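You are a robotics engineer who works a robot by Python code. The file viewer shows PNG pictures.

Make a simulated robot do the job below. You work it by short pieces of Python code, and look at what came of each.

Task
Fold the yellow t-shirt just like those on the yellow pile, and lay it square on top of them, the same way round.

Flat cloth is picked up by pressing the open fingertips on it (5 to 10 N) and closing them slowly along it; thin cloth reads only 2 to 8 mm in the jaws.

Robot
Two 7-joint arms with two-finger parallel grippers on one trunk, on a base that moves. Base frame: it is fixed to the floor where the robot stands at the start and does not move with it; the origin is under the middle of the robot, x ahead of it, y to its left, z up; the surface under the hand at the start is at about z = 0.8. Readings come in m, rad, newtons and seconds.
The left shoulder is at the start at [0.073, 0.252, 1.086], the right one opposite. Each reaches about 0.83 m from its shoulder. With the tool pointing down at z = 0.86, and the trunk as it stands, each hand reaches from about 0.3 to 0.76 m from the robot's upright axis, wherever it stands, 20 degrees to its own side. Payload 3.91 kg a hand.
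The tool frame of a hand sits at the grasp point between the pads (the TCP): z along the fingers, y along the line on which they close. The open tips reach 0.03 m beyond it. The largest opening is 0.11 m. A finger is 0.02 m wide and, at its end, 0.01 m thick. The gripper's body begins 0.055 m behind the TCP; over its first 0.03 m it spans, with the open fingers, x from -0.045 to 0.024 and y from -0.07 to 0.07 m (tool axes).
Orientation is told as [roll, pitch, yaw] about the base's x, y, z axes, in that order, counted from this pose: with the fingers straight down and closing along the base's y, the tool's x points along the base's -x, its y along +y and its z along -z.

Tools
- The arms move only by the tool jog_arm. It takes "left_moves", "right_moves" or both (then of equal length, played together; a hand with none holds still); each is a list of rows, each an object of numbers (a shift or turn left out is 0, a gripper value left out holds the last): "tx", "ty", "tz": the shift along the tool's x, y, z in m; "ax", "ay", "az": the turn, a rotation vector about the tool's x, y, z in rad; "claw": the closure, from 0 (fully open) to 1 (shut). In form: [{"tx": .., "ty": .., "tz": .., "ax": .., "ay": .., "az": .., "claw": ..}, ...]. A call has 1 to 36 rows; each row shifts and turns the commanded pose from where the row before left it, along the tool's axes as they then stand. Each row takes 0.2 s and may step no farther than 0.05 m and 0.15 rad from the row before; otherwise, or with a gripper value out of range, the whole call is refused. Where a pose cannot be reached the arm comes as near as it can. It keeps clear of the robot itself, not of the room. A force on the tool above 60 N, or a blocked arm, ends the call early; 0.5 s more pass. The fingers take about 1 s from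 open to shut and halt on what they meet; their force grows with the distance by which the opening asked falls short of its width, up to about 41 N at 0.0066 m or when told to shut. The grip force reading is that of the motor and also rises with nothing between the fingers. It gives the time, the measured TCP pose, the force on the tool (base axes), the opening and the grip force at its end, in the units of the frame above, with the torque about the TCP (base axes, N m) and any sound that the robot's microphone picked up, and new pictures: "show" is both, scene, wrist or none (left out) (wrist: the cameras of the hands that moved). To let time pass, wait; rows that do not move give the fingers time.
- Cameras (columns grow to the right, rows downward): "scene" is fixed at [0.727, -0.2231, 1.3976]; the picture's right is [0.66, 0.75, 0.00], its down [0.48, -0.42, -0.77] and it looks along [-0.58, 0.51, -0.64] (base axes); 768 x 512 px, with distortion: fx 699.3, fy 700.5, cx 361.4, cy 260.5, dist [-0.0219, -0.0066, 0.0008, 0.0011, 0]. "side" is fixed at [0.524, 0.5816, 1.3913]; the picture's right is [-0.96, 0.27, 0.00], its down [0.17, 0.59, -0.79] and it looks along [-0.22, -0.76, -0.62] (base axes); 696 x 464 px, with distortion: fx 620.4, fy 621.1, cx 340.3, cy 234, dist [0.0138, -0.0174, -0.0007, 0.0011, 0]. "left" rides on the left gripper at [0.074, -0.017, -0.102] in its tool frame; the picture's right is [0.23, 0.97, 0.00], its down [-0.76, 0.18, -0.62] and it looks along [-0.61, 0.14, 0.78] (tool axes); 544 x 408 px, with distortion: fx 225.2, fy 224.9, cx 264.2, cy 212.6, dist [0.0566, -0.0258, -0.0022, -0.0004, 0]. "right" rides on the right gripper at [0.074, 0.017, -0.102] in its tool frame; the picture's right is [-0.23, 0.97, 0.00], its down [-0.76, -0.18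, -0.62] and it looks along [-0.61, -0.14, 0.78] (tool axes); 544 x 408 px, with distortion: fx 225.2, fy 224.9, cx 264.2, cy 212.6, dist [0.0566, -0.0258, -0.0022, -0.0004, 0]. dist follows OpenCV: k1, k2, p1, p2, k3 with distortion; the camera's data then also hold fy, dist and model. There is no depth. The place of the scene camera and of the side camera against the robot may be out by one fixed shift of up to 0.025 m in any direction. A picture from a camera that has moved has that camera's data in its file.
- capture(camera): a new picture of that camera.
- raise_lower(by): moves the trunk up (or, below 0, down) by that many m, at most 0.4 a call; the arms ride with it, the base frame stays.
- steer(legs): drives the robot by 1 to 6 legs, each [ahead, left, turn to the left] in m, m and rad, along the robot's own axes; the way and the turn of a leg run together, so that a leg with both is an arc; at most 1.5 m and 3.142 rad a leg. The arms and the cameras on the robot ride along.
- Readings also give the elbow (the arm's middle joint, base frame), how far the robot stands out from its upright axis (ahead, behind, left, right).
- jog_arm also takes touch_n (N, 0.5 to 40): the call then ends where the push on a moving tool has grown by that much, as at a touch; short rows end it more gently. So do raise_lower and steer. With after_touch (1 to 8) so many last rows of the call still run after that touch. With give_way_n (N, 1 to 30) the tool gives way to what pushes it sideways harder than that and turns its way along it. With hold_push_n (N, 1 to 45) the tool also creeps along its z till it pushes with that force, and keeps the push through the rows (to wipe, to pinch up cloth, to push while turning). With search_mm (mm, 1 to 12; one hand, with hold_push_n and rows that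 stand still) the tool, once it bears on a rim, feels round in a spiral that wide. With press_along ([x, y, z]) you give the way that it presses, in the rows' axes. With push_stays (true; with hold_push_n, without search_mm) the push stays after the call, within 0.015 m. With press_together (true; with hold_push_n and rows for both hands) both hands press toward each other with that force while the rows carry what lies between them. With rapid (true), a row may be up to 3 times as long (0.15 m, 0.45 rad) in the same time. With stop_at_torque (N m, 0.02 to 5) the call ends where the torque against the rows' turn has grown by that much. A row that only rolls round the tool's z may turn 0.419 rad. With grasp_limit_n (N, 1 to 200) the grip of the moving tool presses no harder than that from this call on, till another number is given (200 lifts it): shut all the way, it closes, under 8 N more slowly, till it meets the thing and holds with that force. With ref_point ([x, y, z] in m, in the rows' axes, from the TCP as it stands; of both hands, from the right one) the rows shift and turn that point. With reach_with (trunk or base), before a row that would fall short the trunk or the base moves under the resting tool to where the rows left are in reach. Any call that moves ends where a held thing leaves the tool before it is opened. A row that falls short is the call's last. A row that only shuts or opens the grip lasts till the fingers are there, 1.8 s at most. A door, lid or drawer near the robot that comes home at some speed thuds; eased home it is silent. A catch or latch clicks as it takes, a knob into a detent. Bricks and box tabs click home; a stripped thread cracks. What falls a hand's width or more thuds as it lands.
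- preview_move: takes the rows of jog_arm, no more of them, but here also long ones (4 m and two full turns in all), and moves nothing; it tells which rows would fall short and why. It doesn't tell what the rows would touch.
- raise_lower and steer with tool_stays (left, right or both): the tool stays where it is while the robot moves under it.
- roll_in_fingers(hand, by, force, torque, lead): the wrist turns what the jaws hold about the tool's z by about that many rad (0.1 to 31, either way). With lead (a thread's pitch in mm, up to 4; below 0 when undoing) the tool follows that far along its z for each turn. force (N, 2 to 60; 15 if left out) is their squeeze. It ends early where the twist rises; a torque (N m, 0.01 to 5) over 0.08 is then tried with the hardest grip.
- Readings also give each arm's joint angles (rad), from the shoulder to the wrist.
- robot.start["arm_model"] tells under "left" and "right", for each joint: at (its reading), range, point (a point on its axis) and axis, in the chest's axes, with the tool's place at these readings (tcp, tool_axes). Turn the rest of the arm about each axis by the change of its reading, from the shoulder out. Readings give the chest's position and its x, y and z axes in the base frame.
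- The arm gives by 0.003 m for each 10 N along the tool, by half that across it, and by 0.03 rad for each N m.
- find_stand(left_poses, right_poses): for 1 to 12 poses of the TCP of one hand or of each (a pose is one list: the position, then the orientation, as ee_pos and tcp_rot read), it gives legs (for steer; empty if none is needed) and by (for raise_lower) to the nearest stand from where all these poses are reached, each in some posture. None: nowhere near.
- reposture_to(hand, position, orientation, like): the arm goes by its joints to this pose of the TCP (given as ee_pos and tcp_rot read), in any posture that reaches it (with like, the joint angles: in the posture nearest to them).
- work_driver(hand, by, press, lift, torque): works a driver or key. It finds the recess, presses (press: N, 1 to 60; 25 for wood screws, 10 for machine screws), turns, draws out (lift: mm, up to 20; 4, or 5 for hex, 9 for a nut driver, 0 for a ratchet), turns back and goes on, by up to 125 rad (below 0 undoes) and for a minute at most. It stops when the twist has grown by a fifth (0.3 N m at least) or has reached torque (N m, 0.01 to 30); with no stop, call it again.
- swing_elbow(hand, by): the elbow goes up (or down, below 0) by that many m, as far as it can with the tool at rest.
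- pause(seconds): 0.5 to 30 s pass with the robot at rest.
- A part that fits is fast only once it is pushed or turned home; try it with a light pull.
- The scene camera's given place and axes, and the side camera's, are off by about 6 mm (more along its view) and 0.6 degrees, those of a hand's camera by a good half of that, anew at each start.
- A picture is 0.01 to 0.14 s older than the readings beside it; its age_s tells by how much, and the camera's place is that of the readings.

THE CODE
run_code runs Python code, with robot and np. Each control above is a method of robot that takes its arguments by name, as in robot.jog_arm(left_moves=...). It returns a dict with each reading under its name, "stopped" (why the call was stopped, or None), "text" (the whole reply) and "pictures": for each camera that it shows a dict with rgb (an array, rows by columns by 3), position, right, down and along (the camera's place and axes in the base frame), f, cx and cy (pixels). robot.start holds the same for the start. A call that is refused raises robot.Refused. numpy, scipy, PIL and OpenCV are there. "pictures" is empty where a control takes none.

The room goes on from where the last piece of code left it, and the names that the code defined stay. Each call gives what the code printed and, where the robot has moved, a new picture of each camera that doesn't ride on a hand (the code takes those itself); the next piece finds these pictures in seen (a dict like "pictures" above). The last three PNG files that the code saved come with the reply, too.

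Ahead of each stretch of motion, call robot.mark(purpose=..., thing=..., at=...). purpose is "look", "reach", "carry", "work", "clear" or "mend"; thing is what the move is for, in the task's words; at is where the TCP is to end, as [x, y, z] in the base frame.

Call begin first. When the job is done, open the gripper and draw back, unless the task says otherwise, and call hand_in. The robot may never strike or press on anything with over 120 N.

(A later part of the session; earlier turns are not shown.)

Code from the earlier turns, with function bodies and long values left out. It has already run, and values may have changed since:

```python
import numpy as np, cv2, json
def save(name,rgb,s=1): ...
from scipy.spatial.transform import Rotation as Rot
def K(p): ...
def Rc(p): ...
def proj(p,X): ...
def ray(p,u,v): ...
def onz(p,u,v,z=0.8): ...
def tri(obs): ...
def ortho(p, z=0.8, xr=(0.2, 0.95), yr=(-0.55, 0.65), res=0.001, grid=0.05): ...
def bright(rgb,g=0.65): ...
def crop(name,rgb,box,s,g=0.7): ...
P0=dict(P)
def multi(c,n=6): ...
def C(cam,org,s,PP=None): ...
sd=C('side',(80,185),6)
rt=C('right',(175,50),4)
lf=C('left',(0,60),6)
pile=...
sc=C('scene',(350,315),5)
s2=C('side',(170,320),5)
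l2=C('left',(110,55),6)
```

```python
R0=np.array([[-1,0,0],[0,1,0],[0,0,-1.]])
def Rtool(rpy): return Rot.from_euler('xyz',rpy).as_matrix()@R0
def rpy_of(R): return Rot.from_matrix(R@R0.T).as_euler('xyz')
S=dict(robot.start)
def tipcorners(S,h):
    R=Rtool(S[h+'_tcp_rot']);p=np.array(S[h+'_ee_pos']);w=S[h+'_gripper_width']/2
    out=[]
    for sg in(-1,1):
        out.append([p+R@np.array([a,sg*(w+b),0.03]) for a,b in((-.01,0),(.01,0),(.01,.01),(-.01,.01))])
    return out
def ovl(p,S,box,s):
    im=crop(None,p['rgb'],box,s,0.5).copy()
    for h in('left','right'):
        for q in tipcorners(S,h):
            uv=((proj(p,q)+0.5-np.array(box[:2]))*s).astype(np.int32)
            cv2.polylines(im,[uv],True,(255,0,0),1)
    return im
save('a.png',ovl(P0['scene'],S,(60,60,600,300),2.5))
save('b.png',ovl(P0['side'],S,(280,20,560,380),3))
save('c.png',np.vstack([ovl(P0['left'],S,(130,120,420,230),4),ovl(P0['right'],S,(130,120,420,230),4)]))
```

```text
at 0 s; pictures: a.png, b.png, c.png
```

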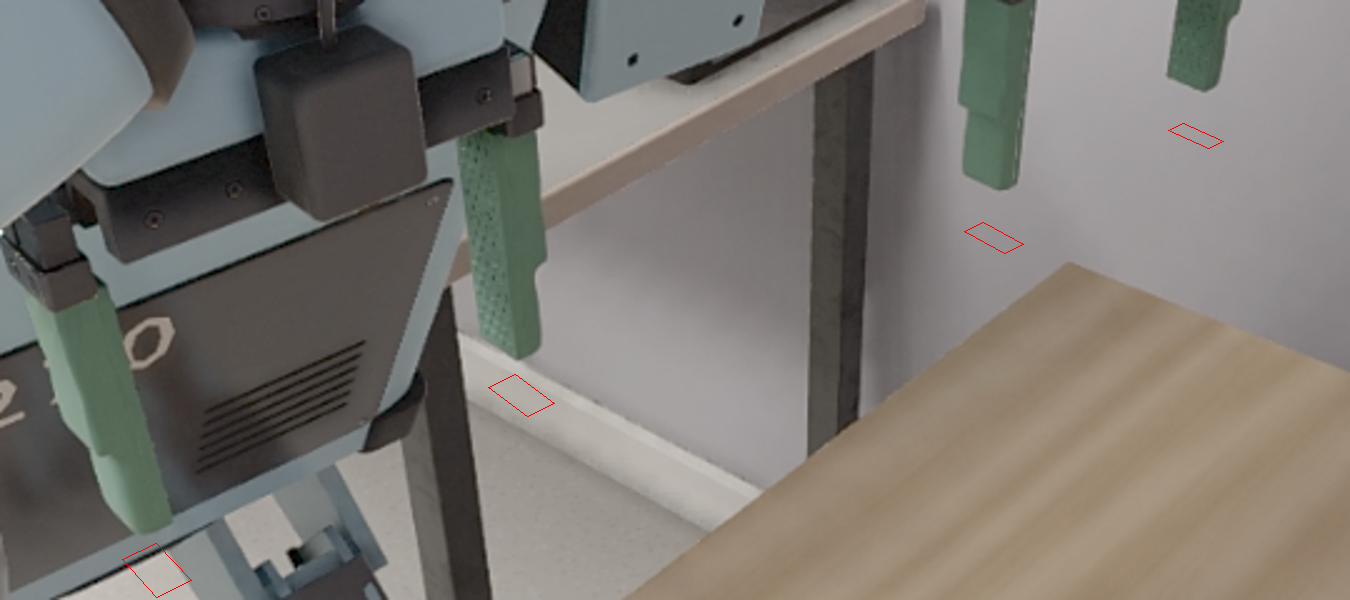

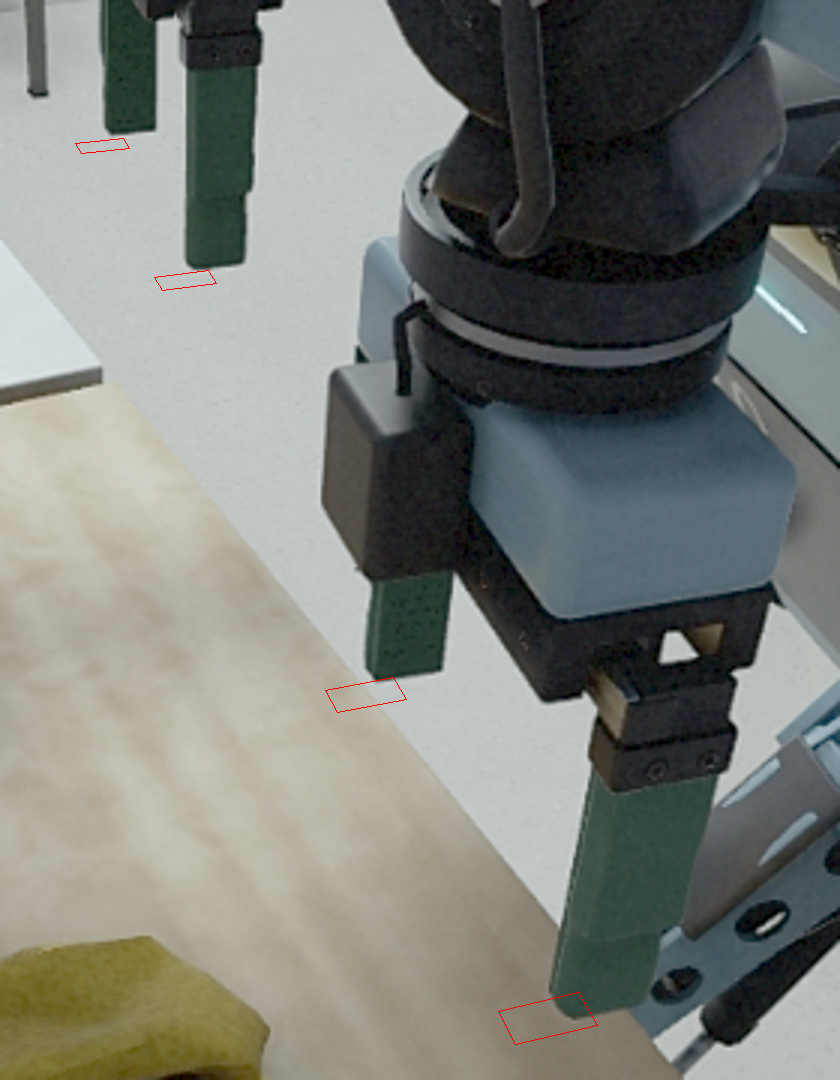

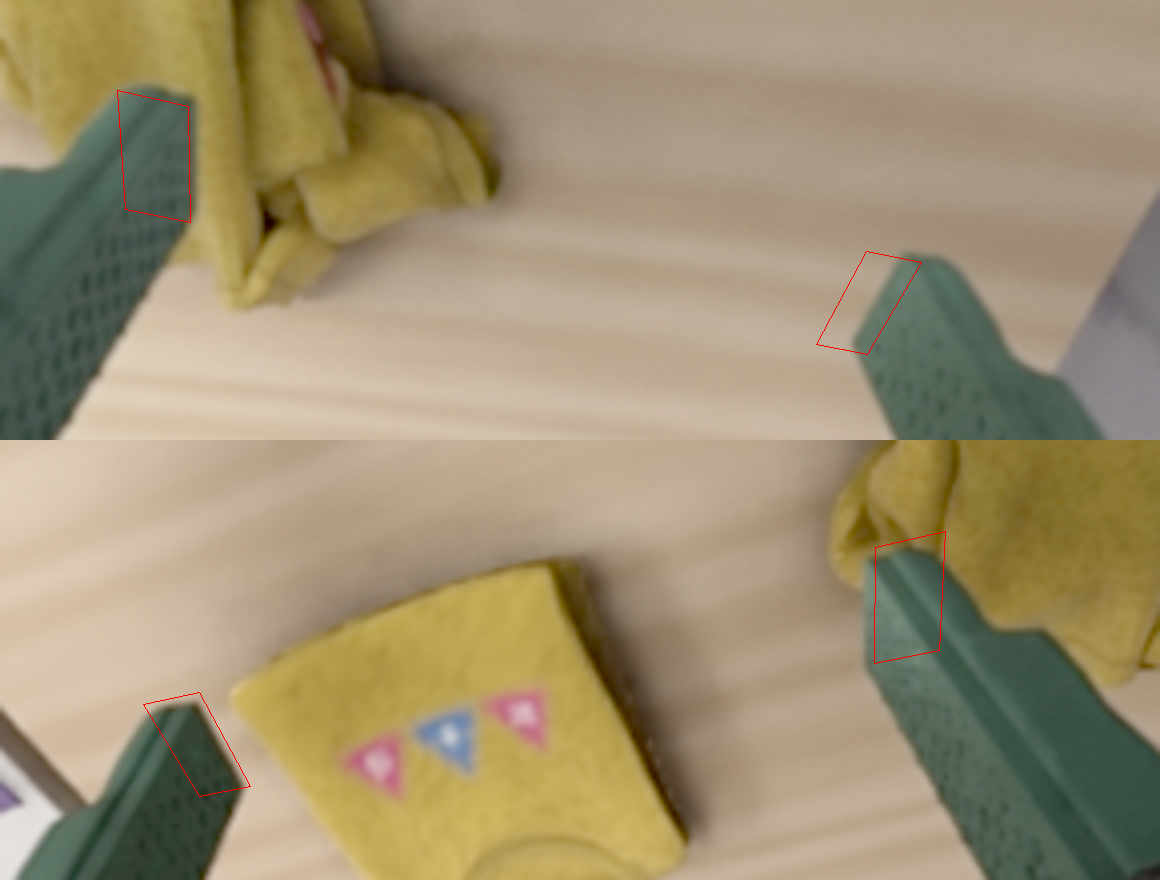

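```python
from scipy.optimize import least_squares
CAMS=['scene','side','left','right']
def corr(p,c,x):
    # x: shift (3), rotvec (3), both in the camera's own axes
    q=dict(p); R=Rc(p)
    q['position']=p['position']+R.T@x[:3]
    R2=Rot.from_rotvec(x[3:]).as_matrix()@R
    q['right'],q['down'],q['along']=R2
    return q
TL=tipcorners(S,'left');TR=tipcorners(S,'right')
# corner order: (toolx-,inner),(toolx+,inner),(toolx+,outer),(toolx-,outer); toolx- is base +x
def px(org,s,u,v): return np.array([org[0]+u/s-0.5,org[1]+v/s-0.5])
known=[]
for X,(u,v) in [(TR[0][3],(141,535)),(TR[1][0],(519,360)),(TL[0][3],(1003,191)),(TL[1][0],(1206,92))]: known.append(('scene',X,px((60,60),2.5,u,v),2.5))
for X,(u,v) in [(TR[0][0],(109,135)),(TR[0][1],(156,130)),(TR[1][3],(192,269)),(TR[1][2],(245,263)),(TL[0][0],(374,681)),(TL[0][1],(443,670)),(TL[1][3],(564,1021)),(TL[1][2],(646,1004))]: known.append(('side',X,px((280,20),3,u,v),3))
for X,(u,v) in [(TL[0][1],(194,100)),(TL[0][0],(196,218)),(TL[1][1],(903,255)),(TL[1][0],(855,345))]: known.append(('left',X,px((130,120),4,u,v),1.5))
for X,(u,v) in [(TR[0][1],(197,262)),(TR[0][0],(243,343)),(TR[1][1],(866,122)),(TR[1][0],(866,222))]: known.append(('right',X,px((130,120),4,u,v),1.5))
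def nm(o): return [(next(c for c in CAMS if P0[c] is p),np.array([u,v])) for p,u,v in o]
ties=[nm(pile[k]) for k in('blue','pinkA','pinkB','col-','col+','fold+')]
ties+= [nm([sc(1070,520),s2(183,435),l2(478,850)]),nm([sc(1070,850),s2(70,550)]),nm([sc(800,118),s2(672,510),l2(638,620),rt(1108,320)]),nm([sc(62,555),l2(65,175),rt(645,220)]),nm([sc(68,420),l2(150,78),rt(710,132)])]
# table edges: near (x'=a), left (y'=b), right (y'=c), far (x'=d), in a frame turned by th
edges=[('scene',(488,165),'n'),('scene',(488,165),'l'),('scene',(767,274),'l'),('scene',(25,511),'n'),('side',(314,148),'n'),('side',(562,463),'n'),
('left',(511,2),'l'),('left',(365,266),'l'),('left',(2,251),'f'),('right',(53,104),'n'),('right',(235,1),'n'),('right',(542,213),'f'),('right',(470,231),'f')]
def resid(v):
    cs={c:corr(P0[c],c,v[6*i:6*i+6]) for i,c in enumerate(CAMS)}
    sh=v[24:27]; th,zt,n,l,f=v[27:32]; r=[]
    for i,c in enumerate(CAMS):
        d=cs[c]['position']-P0[c]['position']
        if i<2: r+=list((d-sh)/0.005)+list(v[6*i+3:6*i+6]/0.008)
        else: r+=list(d/0.003)+list(v[6*i+3:6*i+6]/0.005)
    r+=list(sh/0.02)+[(zt-0.8)/0.01]
    for c,X,uv,sg in known: r+=list((proj(cs[c],X)[0]-uv)/sg)
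    for j,t in enumerate(ties):
        X=v[32+3*j:35+3*j]
        for c,uv in t: r+=list((proj(cs[c],X)[0]-uv)/1.2)
    for c,uv,e in edges:
        X=onz(cs[c],*uv,zt); a=X[0]*np.cos(th)+X[1]*np.sin(th); b=-X[0]*np.sin(th)+X[1]*np.cos(th)
        r.append({'n':a-n,'l':b-l,'f':a-f}[e]/0.004)
    return np.array(r)
v0=np.r_[np.zeros(27),0.15,0.8,0.22,0.55,0.8,np.concatenate([tri([(P0[c],*uv) for c,uv in t])[0] for t in ties])]
sol=least_squares(resid,v0,loss='soft_l1',x_scale=0.01); v=sol.x
print(v[:24].reshape(4,6),v[24:32]); print(v[32:].reshape(-1,3)); print(np.round(sol.fun,1))
CAL={c:v[6*i:6*i+6] for i,c in enumerate(CAMS)}
```

```text
[[ 0.0004  0.0183  0.0091  0.0005 -0.0014 -0.0086]
 [-0.0104  0.0114  0.0106 -0.0068 -0.0037  0.0148]
 [-0.0022 -0.0012  0.0056  0.005   0.0068  0.0096]
 [ 0.0013 -0.0006 -0.0009 -0.0021  0.0013  0.0011]] [ 0.0064 -0.0033 -0.0172  0.1452  0.7967  0.2404  0.5166  0.8289]
[[ 0.5231 -0.1345  0.8359]
 [ 0.5295 -0.1735  0.8393]
 [ 0.5163 -0.095   0.8383]
 [ 0.6781 -0.1604  0.8281]
 [ 0.6596 -0.0612  0.8293]
 [ 0.4469 -0.0669  0.834 ]
 [ 0.5533  0.175   0.8602]
 [ 0.5811  0.1548  0.8065]
 [ 0.462   0.2158  0.8636]
 [ 0.4068  0.0615  0.8065]
 [ 0.3811  0.0855  0.8062]]
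[-0.5  0.1 -0.5  0.1 -0.2 -1.1  0.6 -0.2  0.3 -0.8 -0.5  1.9  1.  -0.5 -1.7  1.   1.4  1.9 -0.3  0.5  0.1 -0.4  0.3  0.2  0.3 -0.2 -0.9 -0.3 -0.1
 -0.4 -0.2 -1.1 -0.2  0.8  0.1  0.2 -0.2 -0.6  0.  -0.5 -0.1 -0.5  0.1 -0.5 -0.2  0.6 -0.1  0.5 -0.4  0.  -0.3 -0.1  0.6 -0.7  0.4 -0.3 -0.3 -0.4
 -1.5  0.7 -0.2 -0.5  0.6  1.4  0.  -1.   0.   1.3 -0.2 -0.2  0.1 -0.4 -0.2 -0.2  0.1 -0.4  0.1  0.2 -0.1 -0.  -0.2  0.2  0.  -0.2 -0.2 -0.   0.3
  0.1  0.6  0.1 -1.5  0.5  0.6  0.8  0.3  0.9  0.1  0.1 -0.7  0.3 -1.5 -0.3 -0.4  1.1 -0.6  2.3 -0.2 -0.1 -0.2  0.1  1.7  1.6  0.4 -1.9  0.3  0.2
  0.2 -2.5  0.3  0.2 -0.3 -0.5  0.3  0.1 -0.2 -0.3  0.6 -0.1 -0.5  0.6  0.1 -0.6  0.2 -2.8  0.1  1.5 -0.3  0.8 -0.2  0.6 -0.7 -0.3  0.5]
at 0 s; pictures: none, as the robot has not moved
```

```python
TH=0.1452; ZT=0.797
def T2B(a,b,z=0): return np.array([a*np.cos(TH)-b*np.sin(TH),a*np.sin(TH)+b*np.cos(TH),z])
def B2T(X): X=np.array(X,float); return np.array([X[0]*np.cos(TH)+X[1]*np.sin(TH),-X[0]*np.sin(TH)+X[1]*np.cos(TH),X[2]])
Q0={c:corr(P0[c],c,CAL[c]) for c in CAMS}
for z in(0.7,0.75,0.8):
    print(z,[B2T(onz(Q0['scene'],u,v,z)) for u,v in((430,57),(280,137),(242,160))])
for z in(0,0.2,0.4,0.6): print('leg',z,B2T(onz(Q0['scene'],252,340,z)),B2T(onz(Q0['scene'],232,200,z)),B2T(onz(Q0['scene'],395,235,z)),B2T(onz(Q0['scene'],397,95,z)))
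print('bb',B2T(onz(Q0['scene'],247,222,0)),B2T(onz(Q0['scene'],342,271,0)))
for k,o in pile.items():
    X,r=tri([(Q0[next(c for c in CAMS if P0[c] is p)],u,v) for p,u,v in o]); print(k,X,B2T(X),r)
save('a.png',bright(P0['scene']['rgb'],0.5),1.6)
save('b.png',bright(P0['side']['rgb'],0.5),1.6)
for lp,rp in [([T2B(.3,.32,.83),T2B(.73,.27,.83),T2B(.73,-.03,.83)],[T2B(.3,.33,.83),T2B(.3,-.1,.83),T2B(.73,0.0,.83)]),
              ([T2B(.75,.27,1.0),T2B(.35,.27,1.3)],[T2B(.75,-.03,1.0),T2B(.35,-.03,1.3)])]:
    r=robot.find_stand(left_poses=[list(p)+[0,0,TH] for p in lp],right_poses=[list(p)+[0,0,TH] for p in rp]); print(r['text'])
```

```text
0.7 [array([-0.1932,  0.9778,  0.7   ]), array([-0.2001,  0.4872,  0.7   ]), array([-0.1946,  0.3824,  0.7   ])]
0.75 [array([-0.128 ,  0.8814,  0.75  ]), array([-0.1345,  0.427 ,  0.75  ]), array([-0.1293,  0.3299,  0.75  ])]
0.8 [array([-0.0629,  0.785 ,  0.8   ]), array([-0.0688,  0.3667,  0.8   ]), array([-0.064 ,  0.2774,  0.8   ])]
leg 0 [-0.396   0.4971  0.    ] [-0.94    0.9152  0.    ] [-0.3815  1.1156  0.    ] [-0.984   1.9103  0.    ]
leg 0.2 [-0.2383  0.3772  0.2   ] [-0.7033  0.7346  0.2   ] [-0.2259  0.9059  0.2   ] [-0.7409  1.5852  0.2   ]
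leg 0.4 [-0.0806  0.2572  0.4   ] [-0.4667  0.5539  0.4   ] [-0.0703  0.6961  0.4   ] [-0.4978  1.2601  0.4   ]
leg 0.6 [0.0771 0.1373 0.6   ] [-0.23    0.3733  0.6   ] [0.0853 0.4864 0.6   ] [-0.2548  0.935   0.6   ]
bb [-0.805   0.8601  0.    ] [-0.3964  0.8714  0.    ]
blue [ 0.5233 -0.1346  0.836 ] [ 0.4983 -0.2089  0.836 ] [0.0007 0.0007]
pinkA [ 0.5297 -0.1736  0.8395] [ 0.499  -0.2485  0.8395] [0.0008 0.0008]
pinkB [ 0.5162 -0.095   0.8383] [ 0.497  -0.1687  0.8383] [0.0005 0.0001 0.0005]
col- [ 0.6779 -0.1601  0.8284] [ 0.6477 -0.2565  0.8284] [0.0003 0.0002 0.0005]
col+ [ 0.6577 -0.0588  0.8309] [ 0.6422 -0.1533  0.8309] [0.0024 0.0021 0.0026]
sh+ [ 0.63   -0.0283  0.8345] [ 0.6192 -0.1191  0.8345] [0.002  0.0018 0.0013]
fold+ [ 0.4467 -0.0671  0.8343] [ 0.4323 -0.131   0.8343] [0.0014 0.0002 0.0013]
fold- [ 0.4769 -0.2309  0.8371] [ 0.4384 -0.2974  0.8371] [0.0003 0.0003]
sh- [ 0.6599 -0.1976  0.8365] [ 0.6244 -0.291   0.8365] [0.0008 0.0008]
legs: None
by: None
legs: None
by: None
at 0 s; pictures: scene, side, a.png, b.png
```

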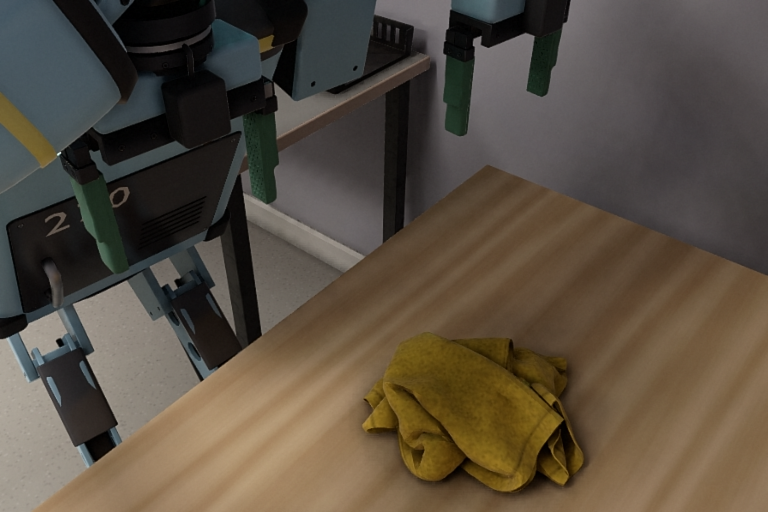

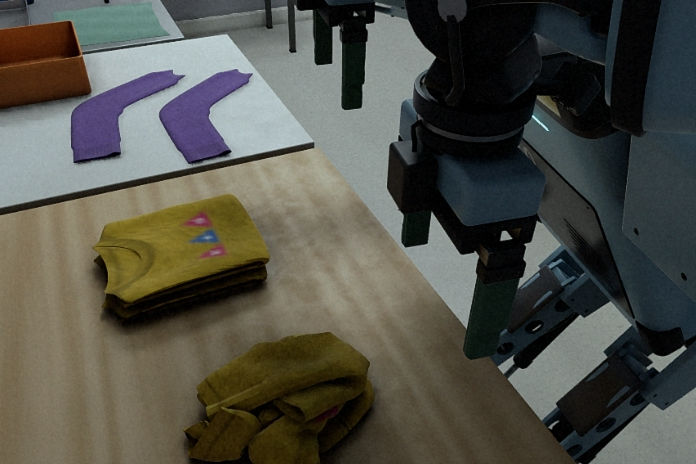

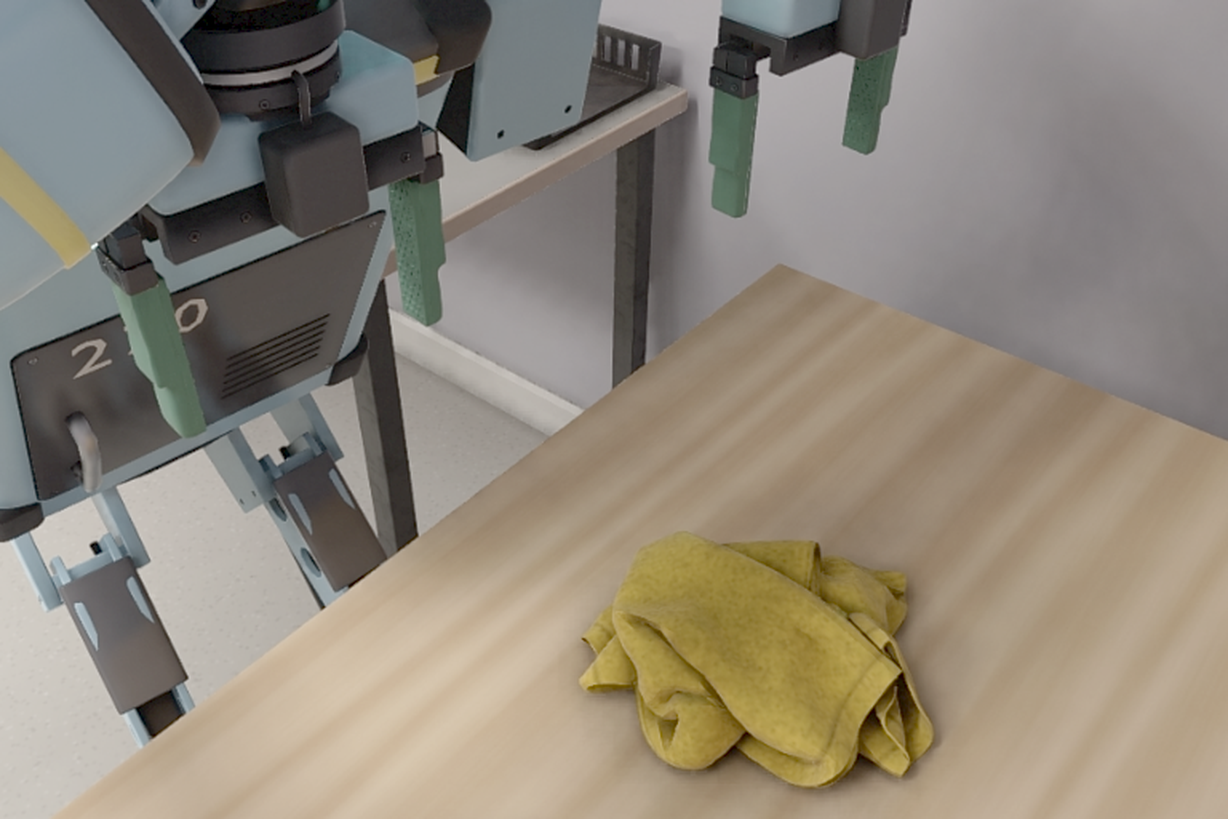

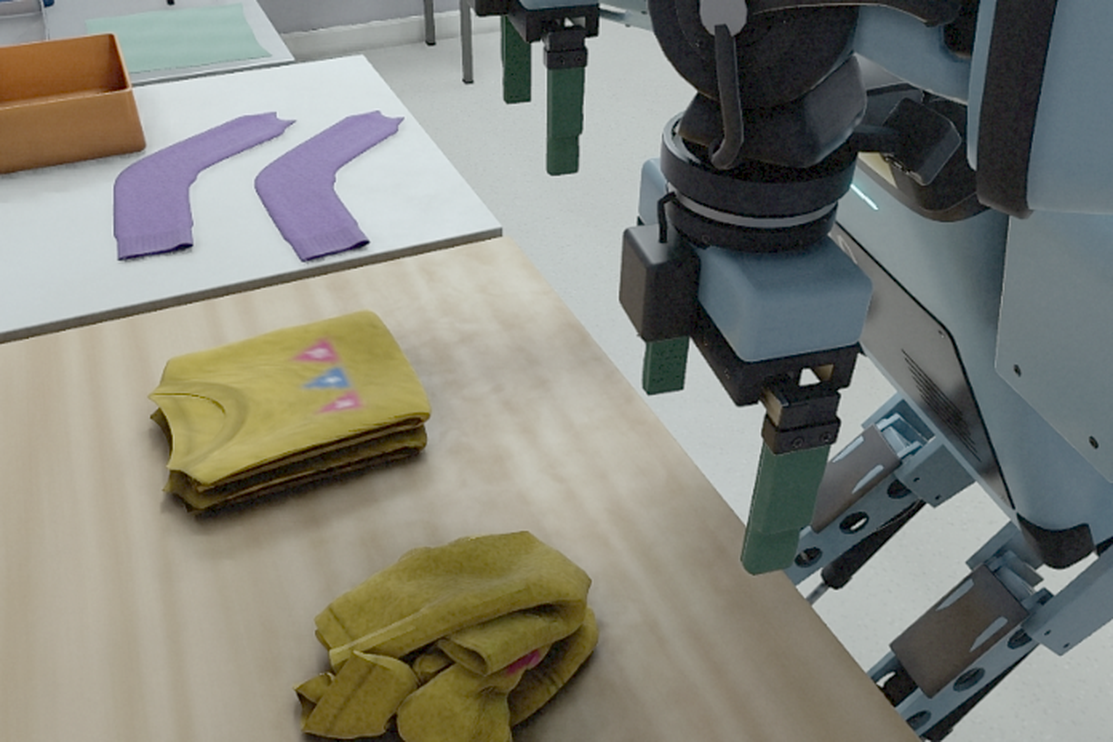

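```python
from scipy.spatial.transform import Slerp
def upd(r):
    global S
    for k,v in r.items():
        if k not in('pictures','text'): S[k]=v
    return r
def pose(h): return np.array(S[h+'_ee_pos'],float),Rtool(S[h+'_tcp_rot'])
def Rz(a): return Rot.from_euler('z',a).as_matrix()
def Rv(v): return Rot.from_rotvec(v).as_matrix()
def ori(yaw,lean=0,toward=0):
    # yaw in base frame (deg); fingers lean by 'lean' deg toward the compass direction 'toward' (deg, base frame)
    t=np.radians(toward); ax=np.array([np.sin(t),-np.cos(t),0])
    return Rv(ax*np.radians(lean))@Rz(np.radians(yaw))@R0
def row(p,R,p2,R2,claw=None):
    t=R.T@(p2-p); a=Rot.from_matrix(R.T@R2).as_rotvec()
    d=dict(tx=float(t[0]),ty=float(t[1]),tz=float(t[2]),ax=float(a[0]),ay=float(a[1]),az=float(a[2]))
    if claw is not None: d['claw']=float(np.clip(claw,0,1))
    return d
def rows_of(h,seq,start=None):
    p,R=start or pose(h); out=[]
    for s in seq:
        out.append(row(p,R,np.array(s[0],float),s[1],s[2] if len(s)>2 else None)); p,R=np.array(s[0],float),s[1]
    return out
def prev(left=None,right=None):
    kw={}
    if left: kw['left_moves']=rows_of('left',left)
    if right: kw['right_moves']=rows_of('right',right)
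    return robot.preview_move(**kw)
print(ori(0,30,0)[:,2], ori(90)[:,0])
A=np.array([0.553,0.165,0.86])
for R in (ori(90,35,180),ori(90,20,180),ori(90),ori(0)):
    r=prev(right=[(A+[0,0,0.1],R),(A,R)]); print(r['text'],'\n')
print(r.keys())
```

```text
[ 0.5    0.    -0.866] [-0. -1.  0.]
right hand would fall short: row 1, 2 (row 1: joint 6, 7 at its end (1 is at the shoulder); short by 0.102 m and 0.524 rad; no clear posture reaches the last pose from here; it does with the base 0.2 m ahead and 0.0 to the left; with reach_with the robot looks for a place from which the rows are in reach) 

right hand would fall short: row 1, 2 (row 1: joint 7 at its end (1 is at the shoulder); short by 0.097 m and 0.471 rad; no clear posture reaches the last pose from here; it does with the base 0.071 m ahead and 0.071 to the left; it does with the tool turned by [0.349, -0.367, -0.122] rad about the base axes; with reach_with the robot looks for a place from which the rows are in reach) 

right hand would fall short: row 1, 2 (row 1: joint 7 at its end (1 is at the shoulder); short by 0.084 m and 0.401 rad; no clear posture reaches the last pose from here; it does with the base 0.1 m ahead and 0.0 to the left; it does with the tool turned by [0.192, -0.192, 0.0] rad about the base axes; with reach_with the robot looks for a place from which the rows are in reach) 

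right hand would fall short: row 1, 2 (row 1: the arm would meet the robot's body; short by 0.057 m and 0.0 rad; no clear posture reaches the last pose from here; it does with the base 0.1 m ahead and 0.0 to the left; it does with the tool turned by [0.192, -0.192, 0.0] rad about the base axes; with reach_with the robot looks for a place from which the rows are in reach) 

dict_keys(['stopped', 'text', 'right hand would fall short', 'pictures'])
at 0 s; pictures: scene, side
```

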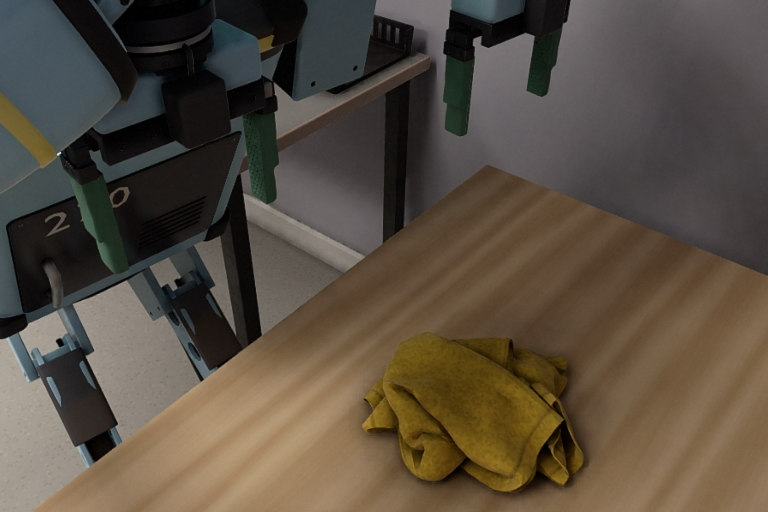

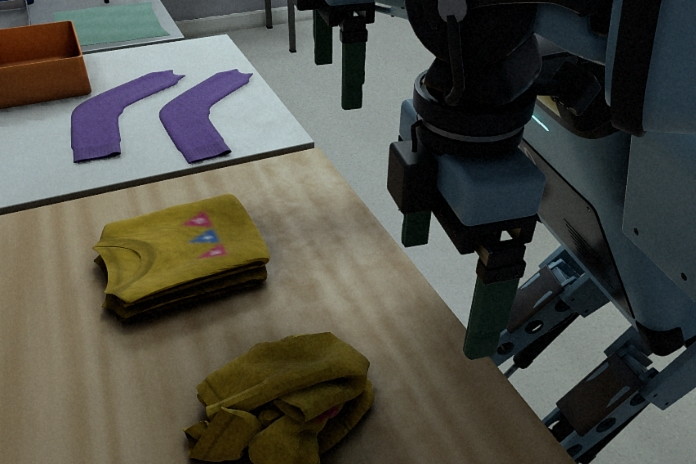

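```python
def mirror(p):
    q=dict(p); M=np.array([1,-1,1.])
    for k in('position','right','down','along'): q[k]=p[k]*M
    return q
Qs=Q0['scene'];Qm=mirror(Qs)
for n,a,b in[('plate top',(374,224),(33,360)),('plate bottom',(328,368),(38,497)),('bumper',(362,345),(0,515)),('thigh top',(303,468),(95,570)),('thigh bottom',(362,573),(155,698))]:
    print(n,*tri([(Qs,a[0]/1.6,a[1]/1.6),(Qm,b[0]/1.6,b[1]/1.6)]))
# own arm model
AM=robot.start['arm_model']
def fk(h,q,full=False):
    m=AM[h]; R=np.eye(3); t=np.zeros(3); pts=[];axs=[]
    for i in range(7):
        p=np.array(m['point'][i]); a=np.array(m['axis'][i]); a=a/np.linalg.norm(a)
        pts.append(R@p+t); axs.append(R@a)
        Ri=Rv(a*(q[i]-m['at'][i]))
        t=R@(p-Ri@p)+t; R=R@Ri
    P_=R@np.array(m['tcp'])+t; RR=R@np.array(m['tool_axes']).T
    return (P_,RR,np.array(pts),np.array(axs)) if full else (P_,RR)
def chest(): return np.array(S['chest position']),np.array(S['chest axes']).T
cp,cR=chest()
for h in('left','right'):
    p,R,pts,_=fk(h,S[h+'_joint angles'],True); print(cp+cR@p,rpy_of(cR@R)); print(cp+pts@cR.T)
```

```text
plate top [0.135  0.1175 0.9948] [0.0011 0.0011]
plate bottom [0.0074 0.126  0.7985] [0.0032 0.0032]
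bumper [0.0198 0.1561 0.8119] [0.0005 0.0005]
thigh top [-0.0336  0.1018  0.6686] [0.0026 0.0026]
thigh bottom [0.0377 0.1082 0.5715] [0.0007 0.0007]
[0.3669 0.2734 1.0928] [ 0.0002  0.0055 -0.004 ]
[[0.0732 0.182  1.086 ]
 [0.0732 0.252  1.086 ]
 [0.0887 0.3276 1.1494]
 [0.1512 0.4919 1.305 ]
 [0.2332 0.4304 1.3116]
 [0.3679 0.2733 1.2827]
 [0.3676 0.2733 1.2278]]
[ 0.3594 -0.0515  1.1165] [-0.0023 -0.0047  0.0045]
[[ 0.0732 -0.182   1.086 ]
 [ 0.0732 -0.252   1.086 ]
 [ 0.167  -0.2808  1.1047]
 [ 0.3903 -0.323   1.1641]
 [ 0.3991 -0.2354  1.217 ]
 [ 0.3585 -0.0511  1.3065]
 [ 0.3588 -0.0511  1.2515]]
at 0 s; pictures: none, as the robot has not moved
```

```python
def ok(left=None,right=None):
    r=prev(left,right); return [r[k] for k in r if 'short' in k] or r['text']
import time
t=time.time()
park=[(np.array([0.35,-0.4,1.0]),ori(0))]
for y in (0.3,0.15,0.0,-0.1):
    xs=[0.4,0.3,0.26,0.22,0.18,0.14]
    L=[(np.array([0.42,y,0.9]),ori(0))]+[(np.array([x,y,0.83]),ori(0)) for x in xs]
    print(y,ok(L,park*len(L)))
    xs=[0.5,0.55,0.6,0.65,0.7,0.75]
    L=[(np.array([0.42,y,0.9]),ori(0))]+[(np.array([x,y,0.83]),ori(0)) for x in xs]
    print(y,ok(L,park*len(L)))
print(time.time()-t, S['time'])
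```

```text
0.3 ['row 3, 4, 5, 6, 7 (row 3: joint 4 at its end (1 is at the shoulder); short by 0.016 m and 0.0 rad; the last pose is in reach with the trunk moved by 0.15 m; with reach_with the robot looks for a place from which the rows are in reach)']
0.3 ['row 6, 7 (row 6: joint 2 at its end (1 is at the shoulder); short by 0.048 m and 0.0 rad; no clear posture reaches the last pose from here; it does with the base 0.1 m ahead and 0.0 to the left; it does with the tool turned by [0.0, -0.524, 0.0] rad about the base axes; with reach_with the robot looks for a place from which the rows are in reach)']
0.15 ['row 4, 5, 6, 7 (row 4: joint 4 at its end (1 is at the shoulder); short by 0.039 m and 0.0 rad; no clear posture reaches the last pose from here; it does with the base -0.071 m ahead and 0.071 to the left and the trunk moved by 0.15; with reach_with the robot looks for a place from which the rows are in reach)']
0.15 ['row 3, 4, 5, 6, 7 (row 3: joint 1, 2 at its end (1 is at the shoulder); short by 0.019 m and 0.0 rad; no clear posture reaches the last pose from here; it does with the base 0.1 m ahead and 0.0 to the left; with reach_with the robot looks for a place from which the rows are in reach)']
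0.0 ['row 1, 2, 3, 4, 5, 6, 7 (row 1: joint 2 at its end (1 is at the shoulder); short by 0.128 m and 0.0 rad; no clear posture reaches the last pose from here; it does with the base -0.071 m ahead and 0.071 to the left; with reach_with the robot looks for a place from which the rows are in reach)']
0.0 ['row 1, 2, 3, 4, 5, 6, 7 (row 1: joint 2 at its end (1 is at the shoulder); short by 0.128 m and 0.0 rad; no clear posture reaches the last pose from here; it does with the base 0.2 m ahead and 0.0 to the left; with reach_with the robot looks for a place from which the rows are in reach)']
-0.1 ['row 1, 2, 3, 4, 5, 6, 7 (row 1: joint 2 at its end (1 is at the shoulder); short by 0.231 m and 0.0 rad; no clear posture reaches the last pose from here; it does with the base -0.1 m ahead and 0.0 to the left; with reach_with the robot looks for a place from which the rows are in reach)']
-0.1 ['row 1, 2, 3, 4, 5, 6, 7 (row 1: joint 2 at its end (1 is at the shoulder); short by 0.231 m and 0.0 rad; no clear posture reaches the last pose from here; it does with the base 0.2 m ahead and 0.0 to the left; with reach_with the robot looks for a place from which the rows are in reach)']
5.483710289001465 0.0
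at 0 s; pictures: scene, side
```

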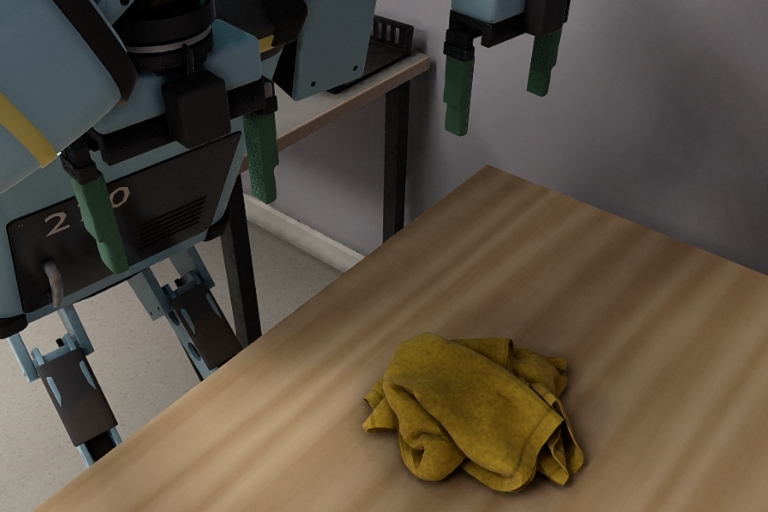

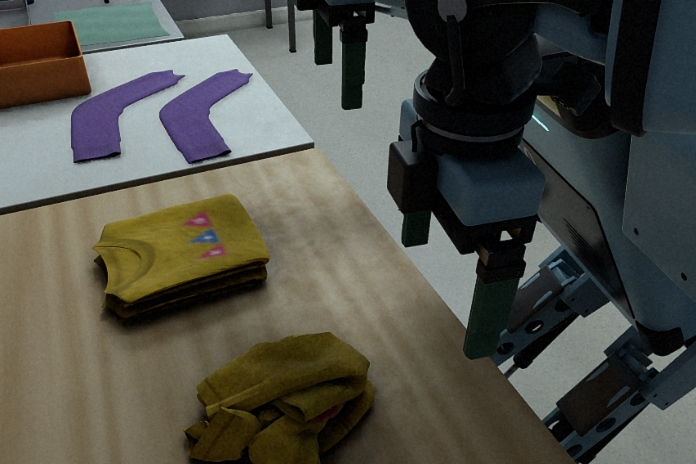

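```python
def rod(a,t):
    Kx=np.array([[0,-a[2],a[1]],[a[2],0,-a[0]],[-a[1],a[0],0]]); return np.eye(3)+np.sin(t)*Kx+(1-np.cos(t))*Kx@Kx
MD={h:dict(P=np.array(AM[h]['point']),A=np.array(AM[h]['axis'])/np.linalg.norm(AM[h]['axis'],axis=1)[:,None],at=np.array(AM[h]['at']),tcp=np.array(AM[h]['tcp']),Rt=Rot.from_matrix(np.array(AM[h]['tool_axes']).T).as_matrix(),lim=np.array(AM[h]['range'])) for h in AM}
def fk(h,q):
    m=MD[h]; R=np.eye(3); t=np.zeros(3); pts=np.zeros((7,3));axs=np.zeros((7,3))
    for i in range(7):
        p=m['P'][i]; a=m['A'][i]; pts[i]=R@p+t; axs[i]=R@a
        Ri=rod(a,q[i]-m['at'][i]); t=R@(p-Ri@p)+t; R=R@Ri
    return R@m['tcp']+t,R@m['Rt'],pts,axs
def ik(h,p,R,q0,ch=None,it=60,mg=0.03):
    cp,cR=ch or chest(); p=cR.T@(np.array(p)-cp); R=cR.T@R; q=np.array(q0,float); lim=MD[h]['lim']
    for k in range(it):
        pp,RR,pts,axs=fk(h,q)
        e=np.r_[p-pp,0.3*cv2.Rodrigues(R@RR.T)[0].ravel()]
        if np.linalg.norm(e)<5e-4: break
        J=np.vstack([np.cross(axs,pp-pts).T,0.3*axs.T])
        for _ in range(3):
            dq=J.T@np.linalg.solve(J@J.T+4e-4*np.eye(6),e)
            bad=((q<=lim[:,0]+mg+1e-6)&(dq<0))|((q>=lim[:,1]-mg-1e-6)&(dq>0))
            if not bad.any(): break
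            J[:,bad]=0
        dq*=min(1,0.4/max(np.abs(dq).max(),1e-9)); q=np.clip(q+dq,lim[:,0]+mg,lim[:,1]-mg)
    return q,np.linalg.norm(e),cp+pts@cR.T
qr=np.array(S['right_joint angles'])
for name,Rr in(('down',ori(0)),('lean out 30',ori(0,30,15))):
    print(name); ys=np.arange(0.3,-0.41,-0.05); print('     ',' '.join('%5.2f'%y for y in ys))
    for x in np.arange(0.8,0.2,-0.05):
        o=[]
        for y in ys:
            q,e,pts=ik('right',[x,y,0.83],Rr,[1.8,0.3,-1.0,1.3,-1.0,1.2,-1.0],it=40)
            o.append('%5.2f'%q[6] if e<0.002 else '    .')
        print('%.2f '%x,' '.join(o))
for tgt in([0.45,-0.15,0.85],[0.55,0,0.85],[0.35,0,0.85]):
    q,e,pts=ik('right',tgt,ori(0),qr); print(q,e,pts[3])
```

```text
down
       0.30  0.25  0.20  0.15  0.10  0.05  0.00 -0.05 -0.10 -0.15 -0.20 -0.25 -0.30 -0.35 -0.40
0.80      .     .     .     .     .     .     .     .     .     .     .     .     .     .     .
0.75      .     .     .     .     .     .     .     .     .     .     .     .     .     .     .
0.70      .     .     .     .     .     .     .     .     . -2.77 -2.78 -2.84 -2.93     .     .
0.65      .     .     .     .     .     . -2.45 -2.40 -2.41 -2.45 -2.51 -2.59 -2.68 -2.79 -2.92
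0.60      .     .     .     . -2.31 -2.19 -2.17 -2.17 -2.21 -2.27 -2.34 -2.43 -2.53 -2.64 -2.77
0.55      .     .     .     . -2.01 -1.98 -1.98 -2.00 -2.05 -2.12 -2.20 -2.30 -2.41 -2.53 -2.66
0.50      .     .     . -1.86 -1.81 -1.80 -1.81 -1.84 -1.90 -1.98 -2.07 -2.18 -2.30 -2.43 -2.57
0.45      .     .     . -1.67 -1.64 -1.63 -1.65 -1.69 -1.76 -1.85 -1.95 -2.08 -2.21 -2.35 -2.50
0.40      .     . -1.57 -1.51 -1.48 -1.47 -1.49 -1.54 -1.61 -1.71 -1.83 -1.97 -2.12 -2.28 -2.44
0.35      .     . -1.40 -1.35 -1.32 -1.31 -1.33 -1.38 -1.46 -1.57 -1.71 -1.87 -2.04 -2.22 -2.39
0.30      .     . -1.28 -1.19 -1.16 -1.15 -1.16 -1.21 -1.30     .     .     .     .     . -2.36
0.25      .     .     . -1.04 -0.99 -0.97 -0.98 -1.02     .     .     .     .     .     .     .
0.20      .     .     . -0.89 -0.83 -0.79 -0.78     .     .     .     .     .     .     .     .
lean out 30
       0.30  0.25  0.20  0.15  0.10  0.05  0.00 -0.05 -0.10 -0.15 -0.20 -0.25 -0.30 -0.35 -0.40
0.80      .     .     .     .     .     .     .     .     .     . -2.96     .     .     .     .
0.75      .     .     .     .     .     . -2.41 -2.37 -2.39 -2.45 -2.53 -2.64 -2.76 -2.90     .
0.70      .     .     .     . -2.20 -2.10 -2.09 -2.11 -2.17 -2.24 -2.34 -2.45 -2.57 -2.71 -2.87
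0.65      .     .     . -1.97 -1.89 -1.87 -1.89 -1.94 -2.00 -2.09 -2.19 -2.31 -2.43 -2.57 -2.72
0.60      .     .     . -1.72 -1.69 -1.70 -1.73 -1.79 -1.87 -1.96 -2.07 -2.19 -2.32 -2.46 -2.62
0.55      .     . -1.59 -1.54 -1.53 -1.54 -1.59 -1.65 -1.74 -1.84 -1.95 -2.08 -2.21 -2.36 -2.52
0.50      .     . -1.42 -1.38 -1.37 -1.40 -1.45 -1.52 -1.61 -1.72 -1.85 -1.98 -2.12 -2.27 -2.43
0.45      .     . -1.26 -1.23 -1.23 -1.26 -1.31 -1.39 -1.49 -1.61 -1.74 -1.88 -2.02 -2.18 -2.35
0.40      .     . -1.12 -1.09 -1.09 -1.11 -1.16 -1.25 -1.36 -1.50     .     .     . -2.09 -2.28
0.35      .     . -1.01 -0.95 -0.94 -0.96 -1.01 -1.09     .     .     .     .     .     . -2.22
0.30      .     . -1.28 -0.81 -0.78 -0.79 -0.82     .     .     .     .     .     .     .     .
0.25      .     .     . -0.79 -0.62 -0.61     .     .     .     .     .     .     .     .     .
0.20      .     .     .     . -0.61 -0.43     .     .     .     .     .     .     .     .     .
[ 1.7441  0.6624 -1.283   2.0149 -1.8053  1.7424 -1.8508] 1.8468843411060854e-05 [ 0.3381 -0.434   0.9944]
[ 1.8747  0.1369 -1.3664  1.3282 -1.8373  1.6779 -1.9885] 8.029418176561707e-05 [ 0.3994 -0.2683  1.015 ]
[ 1.8551  0.2449 -1.4924  2.0769 -1.7782  1.7021 -1.333 ] 4.945010550973195e-06 [ 0.3935 -0.3036  1.0058]
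at 0 s; pictures: none, as the robot has not moved
```

```python
robot.mark(purpose='reach',thing='yellow t-shirt',at=[0.553,0.17,0.96])
r=upd(robot.steer(legs=[[0.085,0.02,0.49]])); print(r['text'])
```

```text
time: 2.0
left_ee_pos: [0.2668, 0.4538, 1.093]
left_tcp_rot: [0.002, 0.005, 0.494]
left_wrist_force: [0.2, -0.1, 0.0]
left_ft_torque: [0.02, 0.02, 0.01]
left_gripper_width: 0.11
left_gripper_force: 0.1
left_joint angles: [0.297, 2.283, 0.654, 2.161, 2.32, -1.436, 0.857]
left_elbow: [-0.027, 0.5429, 1.305]
right_ee_pos: [0.4153, 0.1642, 1.1166]
right_tcp_rot: [-0.003, -0.003, 0.501]
right_wrist_force: [-0.3, 0.0, 0.3]
right_ft_torque: [-0.01, -0.03, 0.0]
right_gripper_width: 0.11
right_gripper_force: 0.0
right_joint angles: [2.304, 0.293, -1.059, 1.936, -1.159, 2.016, -1.361]
right_elbow: [0.5719, -0.0599, 1.1641]
trunk travel left (down, up): [-0.35, 0.164]
robot x, y, heading: [0.0771, 0.0397, 0.496]
stands out: [0.46, 0.31, 0.57, 0.4]
chest position: [0.1238, 0.0648, 1.0961]
chest axes: [[0.7555, 0.41, -0.511], [-0.4769, 0.879, 0.0002], [0.4492, 0.2435, 0.8596]]
at 2 s; pictures: scene, side
```

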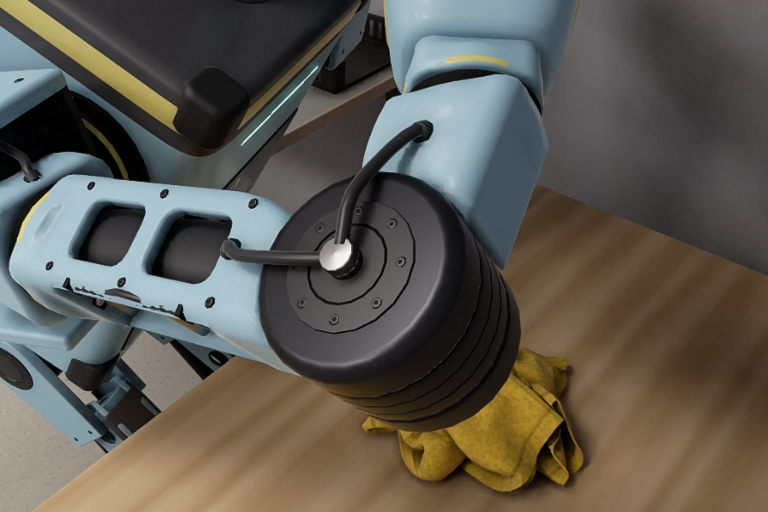

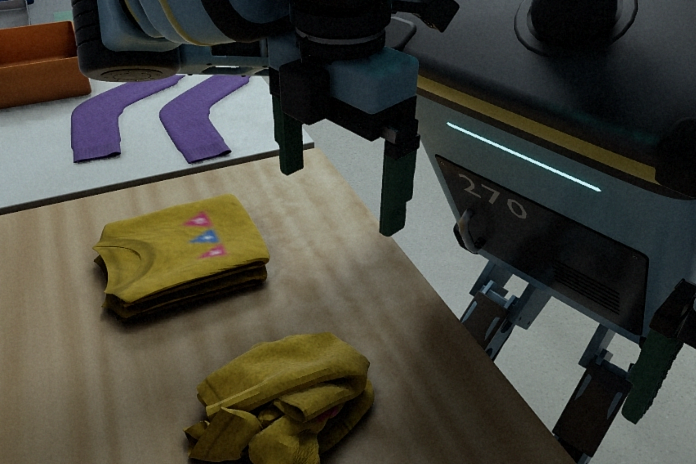

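```python
def shot(c,n=4): return corr(multi(c,n),c,CAL[c])
P1={c:shot(c) for c in CAMS}
Aw=np.array([0.5533,0.175,0.860])
print(proj(P1['right'],Aw),proj(P1['left'],Aw))
save('a.png',bright(P1['right']['rgb'],0.7),2); save('b.png',bright(P1['left']['rgb'],0.7),2)
u,v_=proj(P1['right'],Aw)[0].astype(int); print(u,v_)
crop('c.png',P1['right']['rgb'],(u-80,v_-125,u+90,v_+35),6,0.6)
```

```text
[[249.122  181.0211]] [[-17.8029 120.4743]]
249 181
at 2 s; pictures: a.png, b.png, c.png
```

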